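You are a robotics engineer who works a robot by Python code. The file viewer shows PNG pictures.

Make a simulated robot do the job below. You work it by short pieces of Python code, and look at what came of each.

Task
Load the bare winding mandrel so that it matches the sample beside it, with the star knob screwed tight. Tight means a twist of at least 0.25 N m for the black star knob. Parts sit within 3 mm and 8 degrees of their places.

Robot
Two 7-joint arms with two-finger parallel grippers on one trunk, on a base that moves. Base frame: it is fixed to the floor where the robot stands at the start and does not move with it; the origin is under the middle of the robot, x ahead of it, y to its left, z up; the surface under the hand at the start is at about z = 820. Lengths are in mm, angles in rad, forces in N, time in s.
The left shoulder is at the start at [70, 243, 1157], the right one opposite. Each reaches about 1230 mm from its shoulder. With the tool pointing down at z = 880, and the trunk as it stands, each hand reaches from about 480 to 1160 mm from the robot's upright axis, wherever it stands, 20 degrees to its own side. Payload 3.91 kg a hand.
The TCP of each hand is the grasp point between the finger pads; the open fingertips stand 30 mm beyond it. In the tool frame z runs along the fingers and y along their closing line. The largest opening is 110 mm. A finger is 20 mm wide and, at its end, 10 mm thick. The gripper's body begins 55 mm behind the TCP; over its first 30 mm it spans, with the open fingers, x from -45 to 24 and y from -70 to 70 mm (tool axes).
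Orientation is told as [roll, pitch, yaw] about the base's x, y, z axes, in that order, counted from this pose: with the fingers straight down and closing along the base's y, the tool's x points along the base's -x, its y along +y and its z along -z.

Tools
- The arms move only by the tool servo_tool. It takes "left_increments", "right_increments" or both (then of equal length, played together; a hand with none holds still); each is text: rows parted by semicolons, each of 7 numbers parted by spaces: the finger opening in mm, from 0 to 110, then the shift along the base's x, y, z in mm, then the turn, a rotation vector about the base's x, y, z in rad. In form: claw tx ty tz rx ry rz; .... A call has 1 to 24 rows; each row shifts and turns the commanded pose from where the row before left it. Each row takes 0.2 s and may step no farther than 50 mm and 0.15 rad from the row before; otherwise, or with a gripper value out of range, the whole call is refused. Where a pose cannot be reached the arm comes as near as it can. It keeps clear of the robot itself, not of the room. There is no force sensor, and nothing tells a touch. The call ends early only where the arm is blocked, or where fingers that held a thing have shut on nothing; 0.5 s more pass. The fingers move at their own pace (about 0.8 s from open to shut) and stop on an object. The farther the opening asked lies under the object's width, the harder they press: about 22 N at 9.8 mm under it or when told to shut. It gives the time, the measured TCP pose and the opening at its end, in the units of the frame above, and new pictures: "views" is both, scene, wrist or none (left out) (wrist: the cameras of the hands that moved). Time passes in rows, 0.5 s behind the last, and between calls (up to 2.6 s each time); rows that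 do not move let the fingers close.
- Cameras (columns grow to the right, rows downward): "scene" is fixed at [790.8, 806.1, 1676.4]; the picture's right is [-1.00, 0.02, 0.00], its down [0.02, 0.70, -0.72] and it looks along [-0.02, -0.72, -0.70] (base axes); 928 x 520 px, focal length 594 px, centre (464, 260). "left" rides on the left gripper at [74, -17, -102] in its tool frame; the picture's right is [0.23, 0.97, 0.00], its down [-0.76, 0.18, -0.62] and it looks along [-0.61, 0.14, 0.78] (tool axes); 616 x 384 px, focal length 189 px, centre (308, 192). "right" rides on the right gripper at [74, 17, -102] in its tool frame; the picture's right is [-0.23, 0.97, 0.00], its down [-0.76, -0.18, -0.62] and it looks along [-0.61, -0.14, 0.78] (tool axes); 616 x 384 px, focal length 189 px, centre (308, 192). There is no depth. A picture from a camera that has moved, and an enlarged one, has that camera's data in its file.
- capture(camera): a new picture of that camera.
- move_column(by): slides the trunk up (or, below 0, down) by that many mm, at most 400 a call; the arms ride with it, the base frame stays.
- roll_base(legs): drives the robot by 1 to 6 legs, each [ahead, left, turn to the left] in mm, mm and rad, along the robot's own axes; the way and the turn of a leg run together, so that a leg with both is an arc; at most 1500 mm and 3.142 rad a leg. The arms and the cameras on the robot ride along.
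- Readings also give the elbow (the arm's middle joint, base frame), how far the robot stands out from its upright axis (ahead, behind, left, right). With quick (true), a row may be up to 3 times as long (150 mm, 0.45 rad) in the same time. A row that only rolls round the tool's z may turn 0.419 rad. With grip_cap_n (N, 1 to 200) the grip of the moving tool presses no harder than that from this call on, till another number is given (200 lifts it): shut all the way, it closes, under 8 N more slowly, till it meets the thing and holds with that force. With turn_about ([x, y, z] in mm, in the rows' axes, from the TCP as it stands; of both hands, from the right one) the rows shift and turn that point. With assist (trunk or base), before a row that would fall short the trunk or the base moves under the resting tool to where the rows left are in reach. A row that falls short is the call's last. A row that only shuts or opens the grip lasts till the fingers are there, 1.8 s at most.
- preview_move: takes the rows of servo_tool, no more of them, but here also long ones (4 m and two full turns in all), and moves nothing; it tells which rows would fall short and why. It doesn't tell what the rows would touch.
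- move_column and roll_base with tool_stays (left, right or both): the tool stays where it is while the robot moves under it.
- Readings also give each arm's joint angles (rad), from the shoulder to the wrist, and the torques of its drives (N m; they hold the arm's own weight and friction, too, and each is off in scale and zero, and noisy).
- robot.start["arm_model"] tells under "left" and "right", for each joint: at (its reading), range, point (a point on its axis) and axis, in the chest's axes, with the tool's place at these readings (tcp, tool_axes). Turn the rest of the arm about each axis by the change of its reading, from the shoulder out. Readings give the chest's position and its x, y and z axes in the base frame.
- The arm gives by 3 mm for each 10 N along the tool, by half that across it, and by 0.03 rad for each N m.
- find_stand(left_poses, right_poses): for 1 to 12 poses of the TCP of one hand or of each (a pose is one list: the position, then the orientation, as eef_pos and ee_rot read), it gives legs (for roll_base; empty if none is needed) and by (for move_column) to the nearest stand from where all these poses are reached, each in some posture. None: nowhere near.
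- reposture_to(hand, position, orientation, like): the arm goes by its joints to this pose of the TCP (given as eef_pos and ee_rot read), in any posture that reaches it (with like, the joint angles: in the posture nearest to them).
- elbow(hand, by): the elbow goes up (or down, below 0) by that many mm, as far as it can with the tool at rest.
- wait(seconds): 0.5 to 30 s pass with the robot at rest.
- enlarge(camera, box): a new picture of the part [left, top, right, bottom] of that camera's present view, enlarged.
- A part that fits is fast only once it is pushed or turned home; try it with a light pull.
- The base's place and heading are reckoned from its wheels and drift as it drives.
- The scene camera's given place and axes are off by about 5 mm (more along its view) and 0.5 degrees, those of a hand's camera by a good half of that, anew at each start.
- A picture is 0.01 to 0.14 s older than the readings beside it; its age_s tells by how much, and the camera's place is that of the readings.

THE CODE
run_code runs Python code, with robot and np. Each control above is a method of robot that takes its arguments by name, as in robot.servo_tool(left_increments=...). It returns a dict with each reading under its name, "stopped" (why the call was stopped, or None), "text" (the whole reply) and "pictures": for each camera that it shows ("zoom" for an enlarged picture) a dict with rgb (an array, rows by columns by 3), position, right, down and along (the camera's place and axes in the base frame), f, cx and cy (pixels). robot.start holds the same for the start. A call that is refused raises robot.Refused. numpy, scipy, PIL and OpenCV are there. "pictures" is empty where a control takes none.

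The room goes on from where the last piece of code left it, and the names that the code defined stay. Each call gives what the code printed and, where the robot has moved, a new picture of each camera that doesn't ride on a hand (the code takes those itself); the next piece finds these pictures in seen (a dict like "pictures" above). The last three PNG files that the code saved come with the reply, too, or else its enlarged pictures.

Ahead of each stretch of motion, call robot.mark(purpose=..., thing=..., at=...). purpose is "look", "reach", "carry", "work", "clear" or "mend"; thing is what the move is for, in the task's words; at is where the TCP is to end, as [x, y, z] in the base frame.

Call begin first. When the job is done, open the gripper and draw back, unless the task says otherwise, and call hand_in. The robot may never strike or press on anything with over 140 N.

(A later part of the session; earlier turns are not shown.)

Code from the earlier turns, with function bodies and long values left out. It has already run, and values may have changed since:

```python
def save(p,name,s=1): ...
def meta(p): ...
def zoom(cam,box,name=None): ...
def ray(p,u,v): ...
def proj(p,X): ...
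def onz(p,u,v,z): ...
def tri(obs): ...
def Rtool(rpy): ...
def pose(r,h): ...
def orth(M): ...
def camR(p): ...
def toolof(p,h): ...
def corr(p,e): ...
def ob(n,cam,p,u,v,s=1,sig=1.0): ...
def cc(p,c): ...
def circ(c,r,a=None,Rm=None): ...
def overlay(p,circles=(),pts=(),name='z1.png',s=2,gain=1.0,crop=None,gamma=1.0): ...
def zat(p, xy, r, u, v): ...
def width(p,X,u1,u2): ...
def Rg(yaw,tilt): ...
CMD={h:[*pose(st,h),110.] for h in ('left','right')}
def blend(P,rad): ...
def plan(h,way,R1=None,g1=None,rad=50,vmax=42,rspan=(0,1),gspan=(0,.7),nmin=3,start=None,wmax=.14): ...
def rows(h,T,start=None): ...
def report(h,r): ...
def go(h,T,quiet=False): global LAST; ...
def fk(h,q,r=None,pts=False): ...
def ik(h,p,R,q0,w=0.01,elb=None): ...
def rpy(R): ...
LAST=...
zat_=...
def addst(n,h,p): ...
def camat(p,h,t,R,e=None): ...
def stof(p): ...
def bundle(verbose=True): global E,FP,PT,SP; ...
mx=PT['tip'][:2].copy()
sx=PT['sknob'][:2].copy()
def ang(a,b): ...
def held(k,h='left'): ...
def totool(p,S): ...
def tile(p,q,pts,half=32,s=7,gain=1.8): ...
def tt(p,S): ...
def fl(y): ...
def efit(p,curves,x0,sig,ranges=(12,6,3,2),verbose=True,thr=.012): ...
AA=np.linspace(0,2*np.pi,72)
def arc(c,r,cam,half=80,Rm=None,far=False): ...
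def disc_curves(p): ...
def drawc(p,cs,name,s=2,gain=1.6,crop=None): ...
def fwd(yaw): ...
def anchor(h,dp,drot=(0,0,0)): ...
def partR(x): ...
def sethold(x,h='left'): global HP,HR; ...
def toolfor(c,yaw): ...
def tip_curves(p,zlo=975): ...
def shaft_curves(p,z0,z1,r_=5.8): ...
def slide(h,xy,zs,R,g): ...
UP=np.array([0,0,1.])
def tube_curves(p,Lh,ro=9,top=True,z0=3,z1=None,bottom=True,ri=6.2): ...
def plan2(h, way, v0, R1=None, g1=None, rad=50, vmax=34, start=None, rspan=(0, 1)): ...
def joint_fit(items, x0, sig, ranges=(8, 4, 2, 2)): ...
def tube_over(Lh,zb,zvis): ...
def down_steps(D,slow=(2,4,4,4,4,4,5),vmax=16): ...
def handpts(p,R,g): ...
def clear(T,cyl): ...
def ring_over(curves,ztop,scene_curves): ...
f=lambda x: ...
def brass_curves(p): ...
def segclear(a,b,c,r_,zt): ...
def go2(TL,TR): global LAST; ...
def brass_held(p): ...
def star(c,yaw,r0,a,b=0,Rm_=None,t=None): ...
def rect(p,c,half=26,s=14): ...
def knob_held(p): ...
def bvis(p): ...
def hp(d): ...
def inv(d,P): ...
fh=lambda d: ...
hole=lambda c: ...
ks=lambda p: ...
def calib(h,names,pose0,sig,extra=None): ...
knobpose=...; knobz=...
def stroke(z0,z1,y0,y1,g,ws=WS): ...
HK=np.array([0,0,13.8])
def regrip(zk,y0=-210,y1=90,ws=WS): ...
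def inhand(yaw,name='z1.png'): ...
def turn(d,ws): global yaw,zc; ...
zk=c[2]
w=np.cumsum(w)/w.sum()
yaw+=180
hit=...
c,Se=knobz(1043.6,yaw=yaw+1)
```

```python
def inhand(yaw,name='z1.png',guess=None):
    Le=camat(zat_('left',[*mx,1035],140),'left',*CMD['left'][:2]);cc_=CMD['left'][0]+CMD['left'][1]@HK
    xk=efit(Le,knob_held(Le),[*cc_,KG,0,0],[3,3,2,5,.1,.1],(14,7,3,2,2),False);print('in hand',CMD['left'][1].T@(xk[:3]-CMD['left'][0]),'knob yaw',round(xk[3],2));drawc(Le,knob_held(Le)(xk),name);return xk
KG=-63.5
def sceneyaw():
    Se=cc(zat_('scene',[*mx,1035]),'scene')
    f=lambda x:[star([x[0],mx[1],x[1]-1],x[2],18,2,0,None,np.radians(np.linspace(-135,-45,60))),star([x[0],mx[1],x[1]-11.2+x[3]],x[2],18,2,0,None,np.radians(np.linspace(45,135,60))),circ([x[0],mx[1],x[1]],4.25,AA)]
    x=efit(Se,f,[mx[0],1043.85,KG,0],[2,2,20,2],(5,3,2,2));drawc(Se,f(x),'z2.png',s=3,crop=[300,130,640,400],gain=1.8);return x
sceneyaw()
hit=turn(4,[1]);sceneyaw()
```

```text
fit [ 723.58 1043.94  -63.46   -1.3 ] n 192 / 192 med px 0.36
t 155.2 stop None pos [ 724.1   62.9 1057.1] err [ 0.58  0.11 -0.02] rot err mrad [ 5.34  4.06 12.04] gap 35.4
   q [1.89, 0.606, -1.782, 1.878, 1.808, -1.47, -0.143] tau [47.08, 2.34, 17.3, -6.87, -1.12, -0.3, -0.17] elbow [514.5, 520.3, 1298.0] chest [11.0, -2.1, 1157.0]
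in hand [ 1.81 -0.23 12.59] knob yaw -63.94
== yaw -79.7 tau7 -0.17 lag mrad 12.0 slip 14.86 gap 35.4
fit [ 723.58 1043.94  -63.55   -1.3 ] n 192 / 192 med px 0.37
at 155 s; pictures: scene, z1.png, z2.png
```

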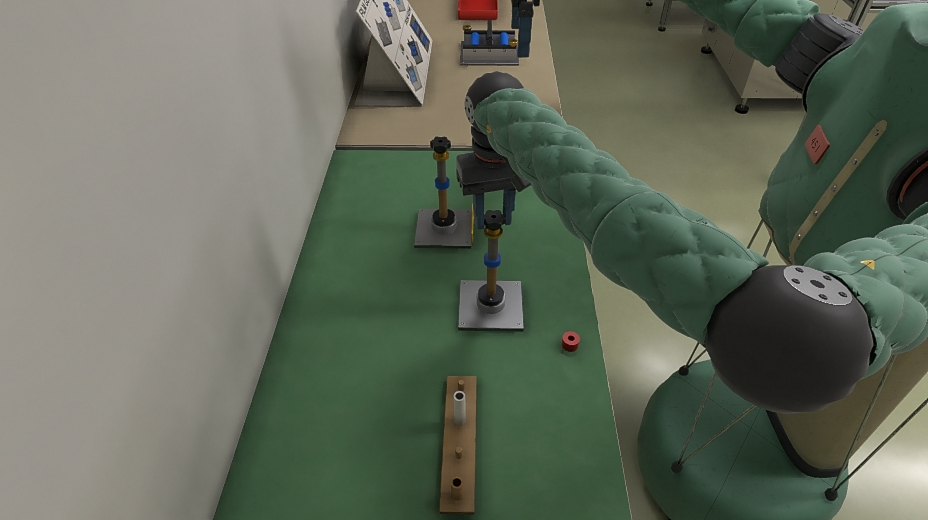

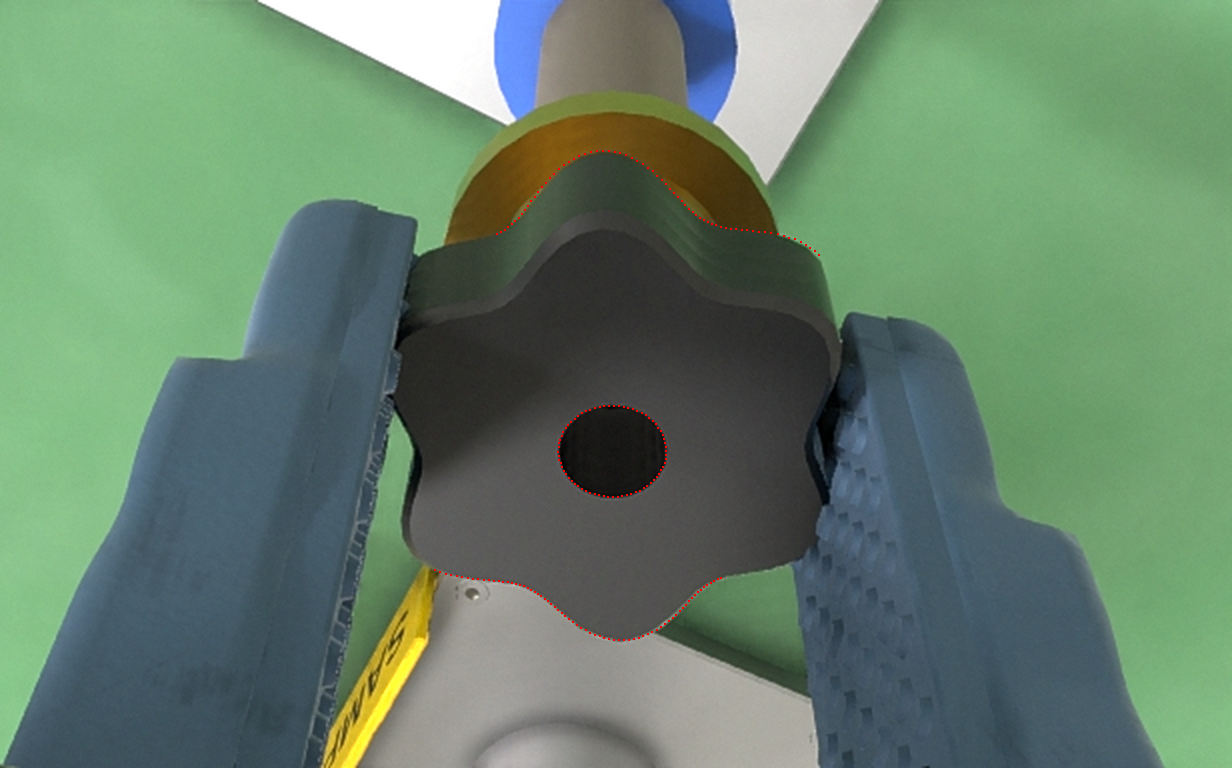

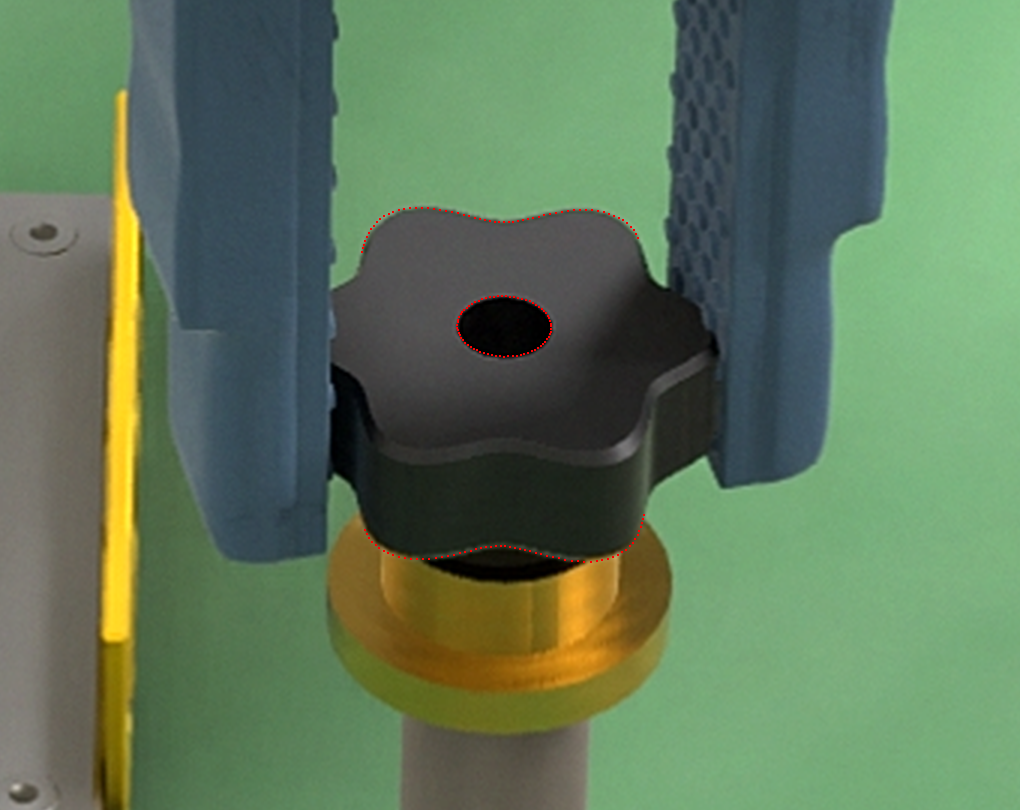

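```python
hit=turn(4,[.5,1]);sceneyaw()
```

```text
t 156.0 stop None pos [ 723.9   63.1 1057. ] err [ 0.38  0.31 -0.11] rot err mrad [ 3.97  0.47 14.84] gap 35.8
   q [1.883, 0.607, -1.775, 1.881, 1.799, -1.473, -0.209] tau [46.16, 1.79, 16.92, -5.1, -0.57, -0.5, -0.18] elbow [515.2, 521.3, 1294.2] chest [10.5, -2.1, 1157.1]
in hand [ 1.71 -0.15 12.37] knob yaw -64.6
== yaw -83.7 tau7 -0.18 lag mrad 14.8 slip 18.2 gap 35.8
fit [ 723.58 1043.94  -63.83   -1.29] n 192 / 192 med px 0.37
at 156 s; pictures: scene, z1.png, z2.png
```

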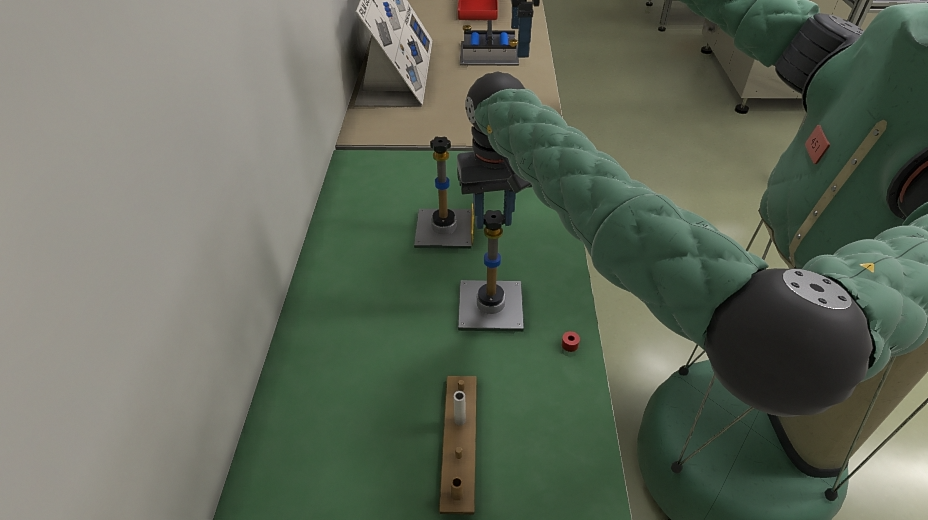

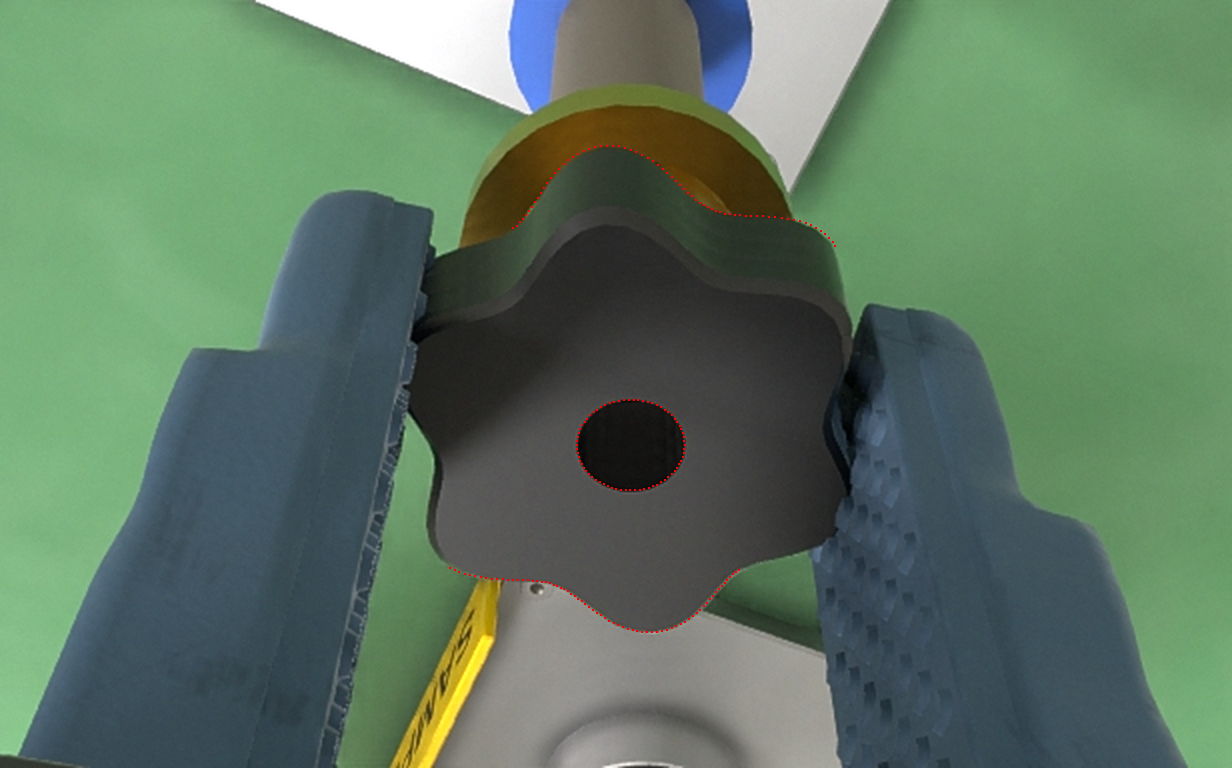

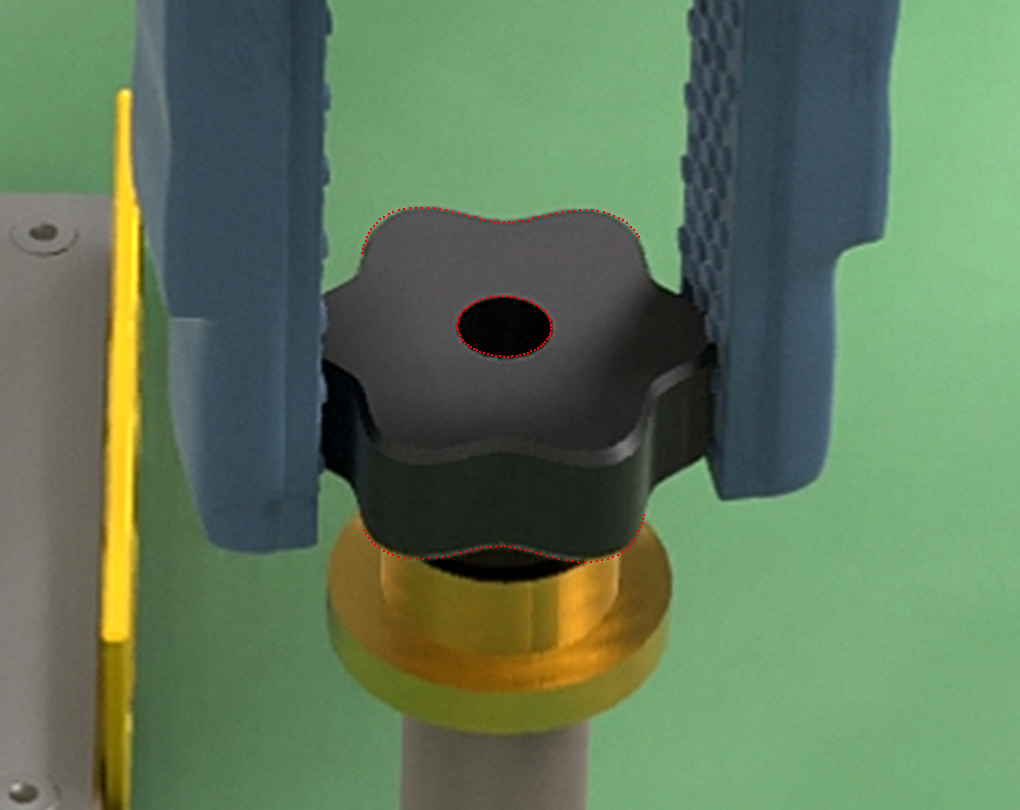

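```python
p0,R0_,_=CMD['left'];pe=np.array([640,150,1190.])
robot.mark(purpose='clear',thing='black star knob',at=pe.tolist())
T=[[p0,R0_,62]]+plan('left',[p0+75*UP,pe],R0_,100,rad=45,start=[p0,R0_,62],vmax=34)
r=go('left',T)
F1=cc(zoom('scene',[400,125,560,335]),'scene');overlay(F1,name='z1.png',s=2,gain=1.3,crop=[230,0,700,520])
xk=sceneyaw()
for nm,xy in (('mandrel',mx),('sample',sx)):
    Sa=cc(zat_('scene',[*xy,995]),'scene');Sb=cc(zat_('scene',[*xy,890]),'scene');out={}
    out['knob']=efit(Sa,hole,[*xy,1044],[2,.01,3],(4,2,2),False)
    out['brass']=efit(Sa,lambda c:bvis(Sa)(c)[:2],[*xy,1023],[2,.01,3],(4,2,2),False)
    out['blue']=efit(Sa,lambda c:[arc(np.array(c)-12*UP,15,Sa['position'],80)],[*xy,952.3],[2,.01,3],(4,2,2),False)
    out['disc']=efit(Sb,lambda c:[arc(np.array(c)-10*UP,24,Sb['position'],70)],[*xy,860.3],[2,.01,3],(3,2,2),False)
    print(nm,{k:(v-[*xy,0]).round(1).tolist() for k,v in out.items()})
overlay(cc(zoom('right',[320,30,560,200]),'right'),name='z3.png',gain=1.3)
```

```text
t 158.8 stop None pos [ 640.4  149.1 1190.1] err [ 0.4 -0.9  0.1] rot err mrad [2.87 1.32 0.84] gap 100.5
   q [2.056, 0.803, -1.688, 2.035, 1.967, -1.632, -0.237] tau [40.1, -6.19, 16.71, -7.03, 0.18, 0.03, 0.22] elbow [430.1, 606.0, 1340.4] chest [10.9, -0.6, 1157.2]
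fit [ 723.58 1043.93  -63.94   -1.3 ] n 192 / 192 med px 0.37
mandrel {'knob': [0.1, 0.0, 1043.8], 'brass': [-0.2, 0.0, 1022.6], 'blue': [-0.1, 0.0, 951.5], 'disc': [0.2, 0.0, 859.8]}
sample {'knob': [-0.0, 0.0, 1044.7], 'brass': [0.0, -0.0, 1023.7], 'blue': [-0.0, -0.0, 952.4], 'disc': [-0.1, -0.0, 860.3]}
at 159 s; pictures: scene, z1.png, z2.png, z3.png
```

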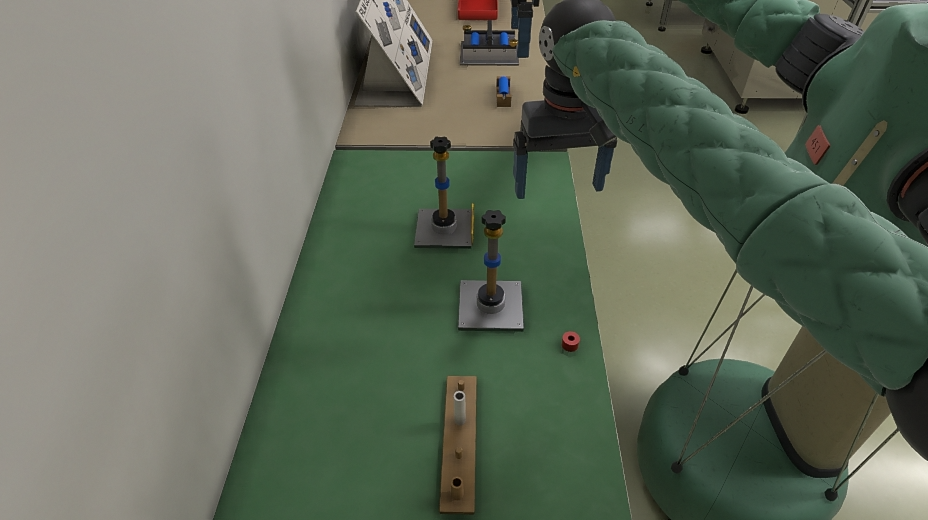

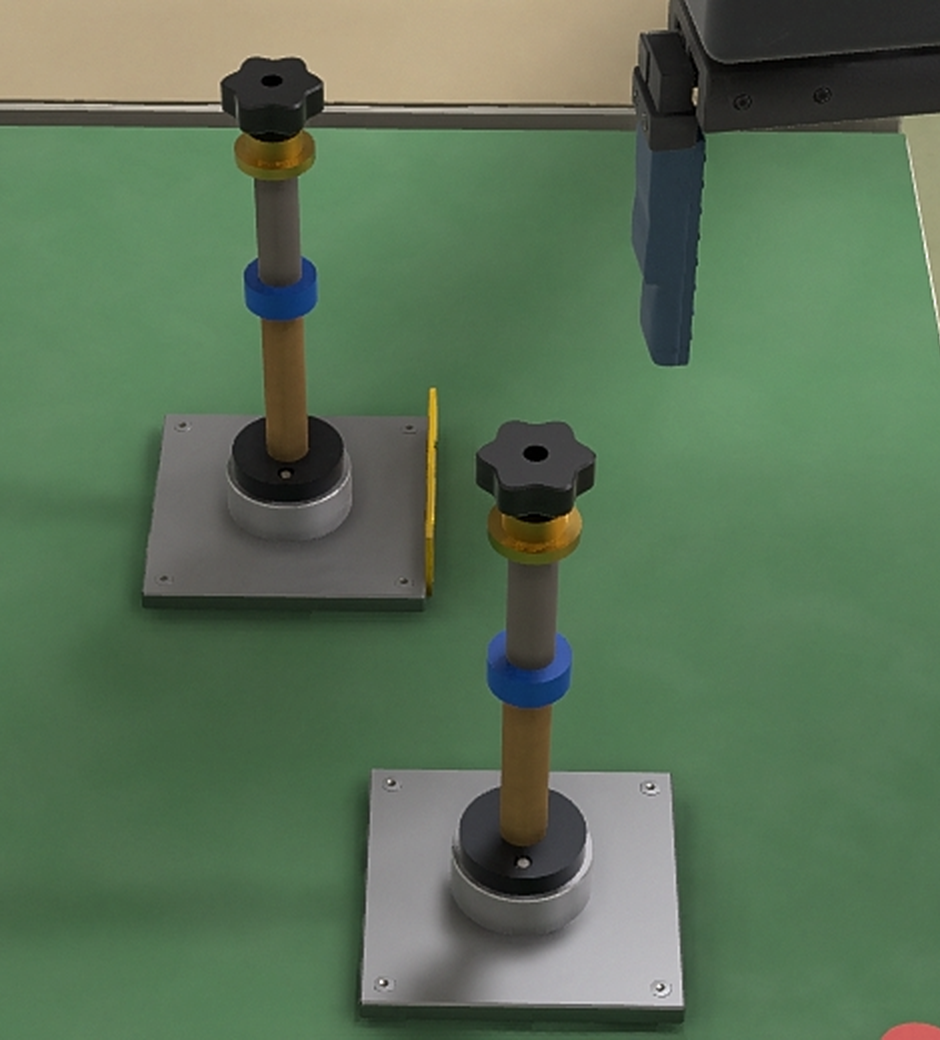

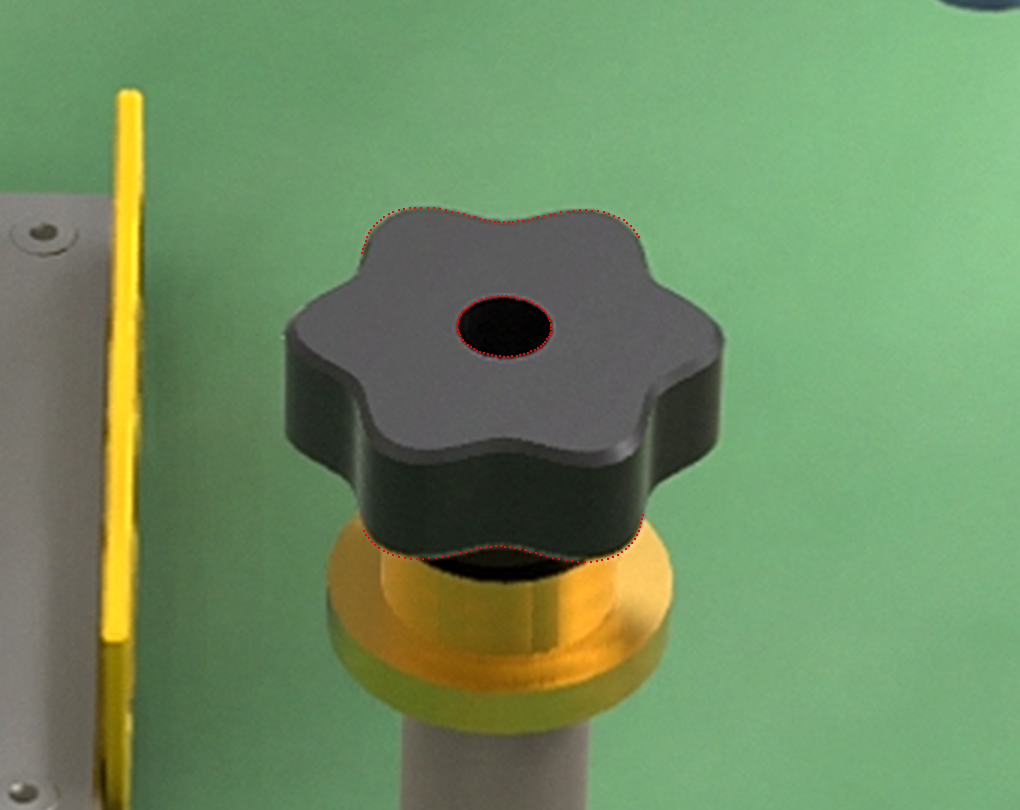

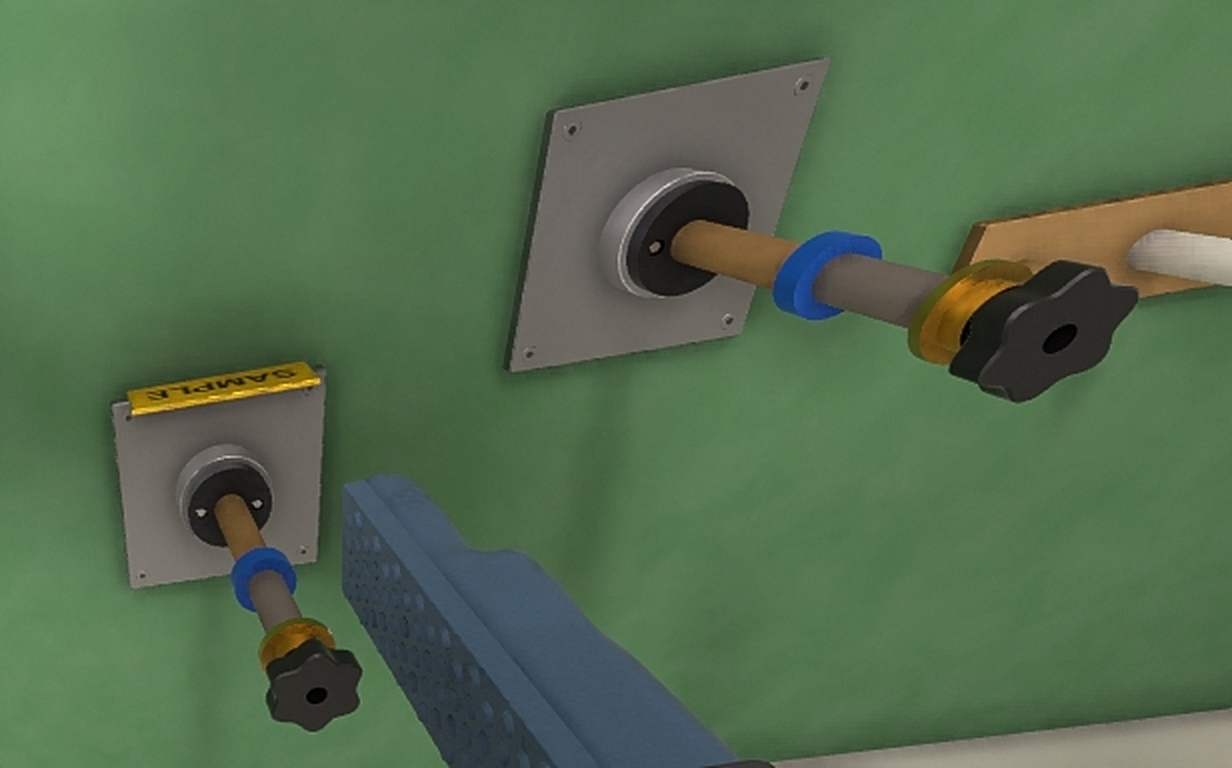

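Request:
hand_in()

```text
Handed in.
```

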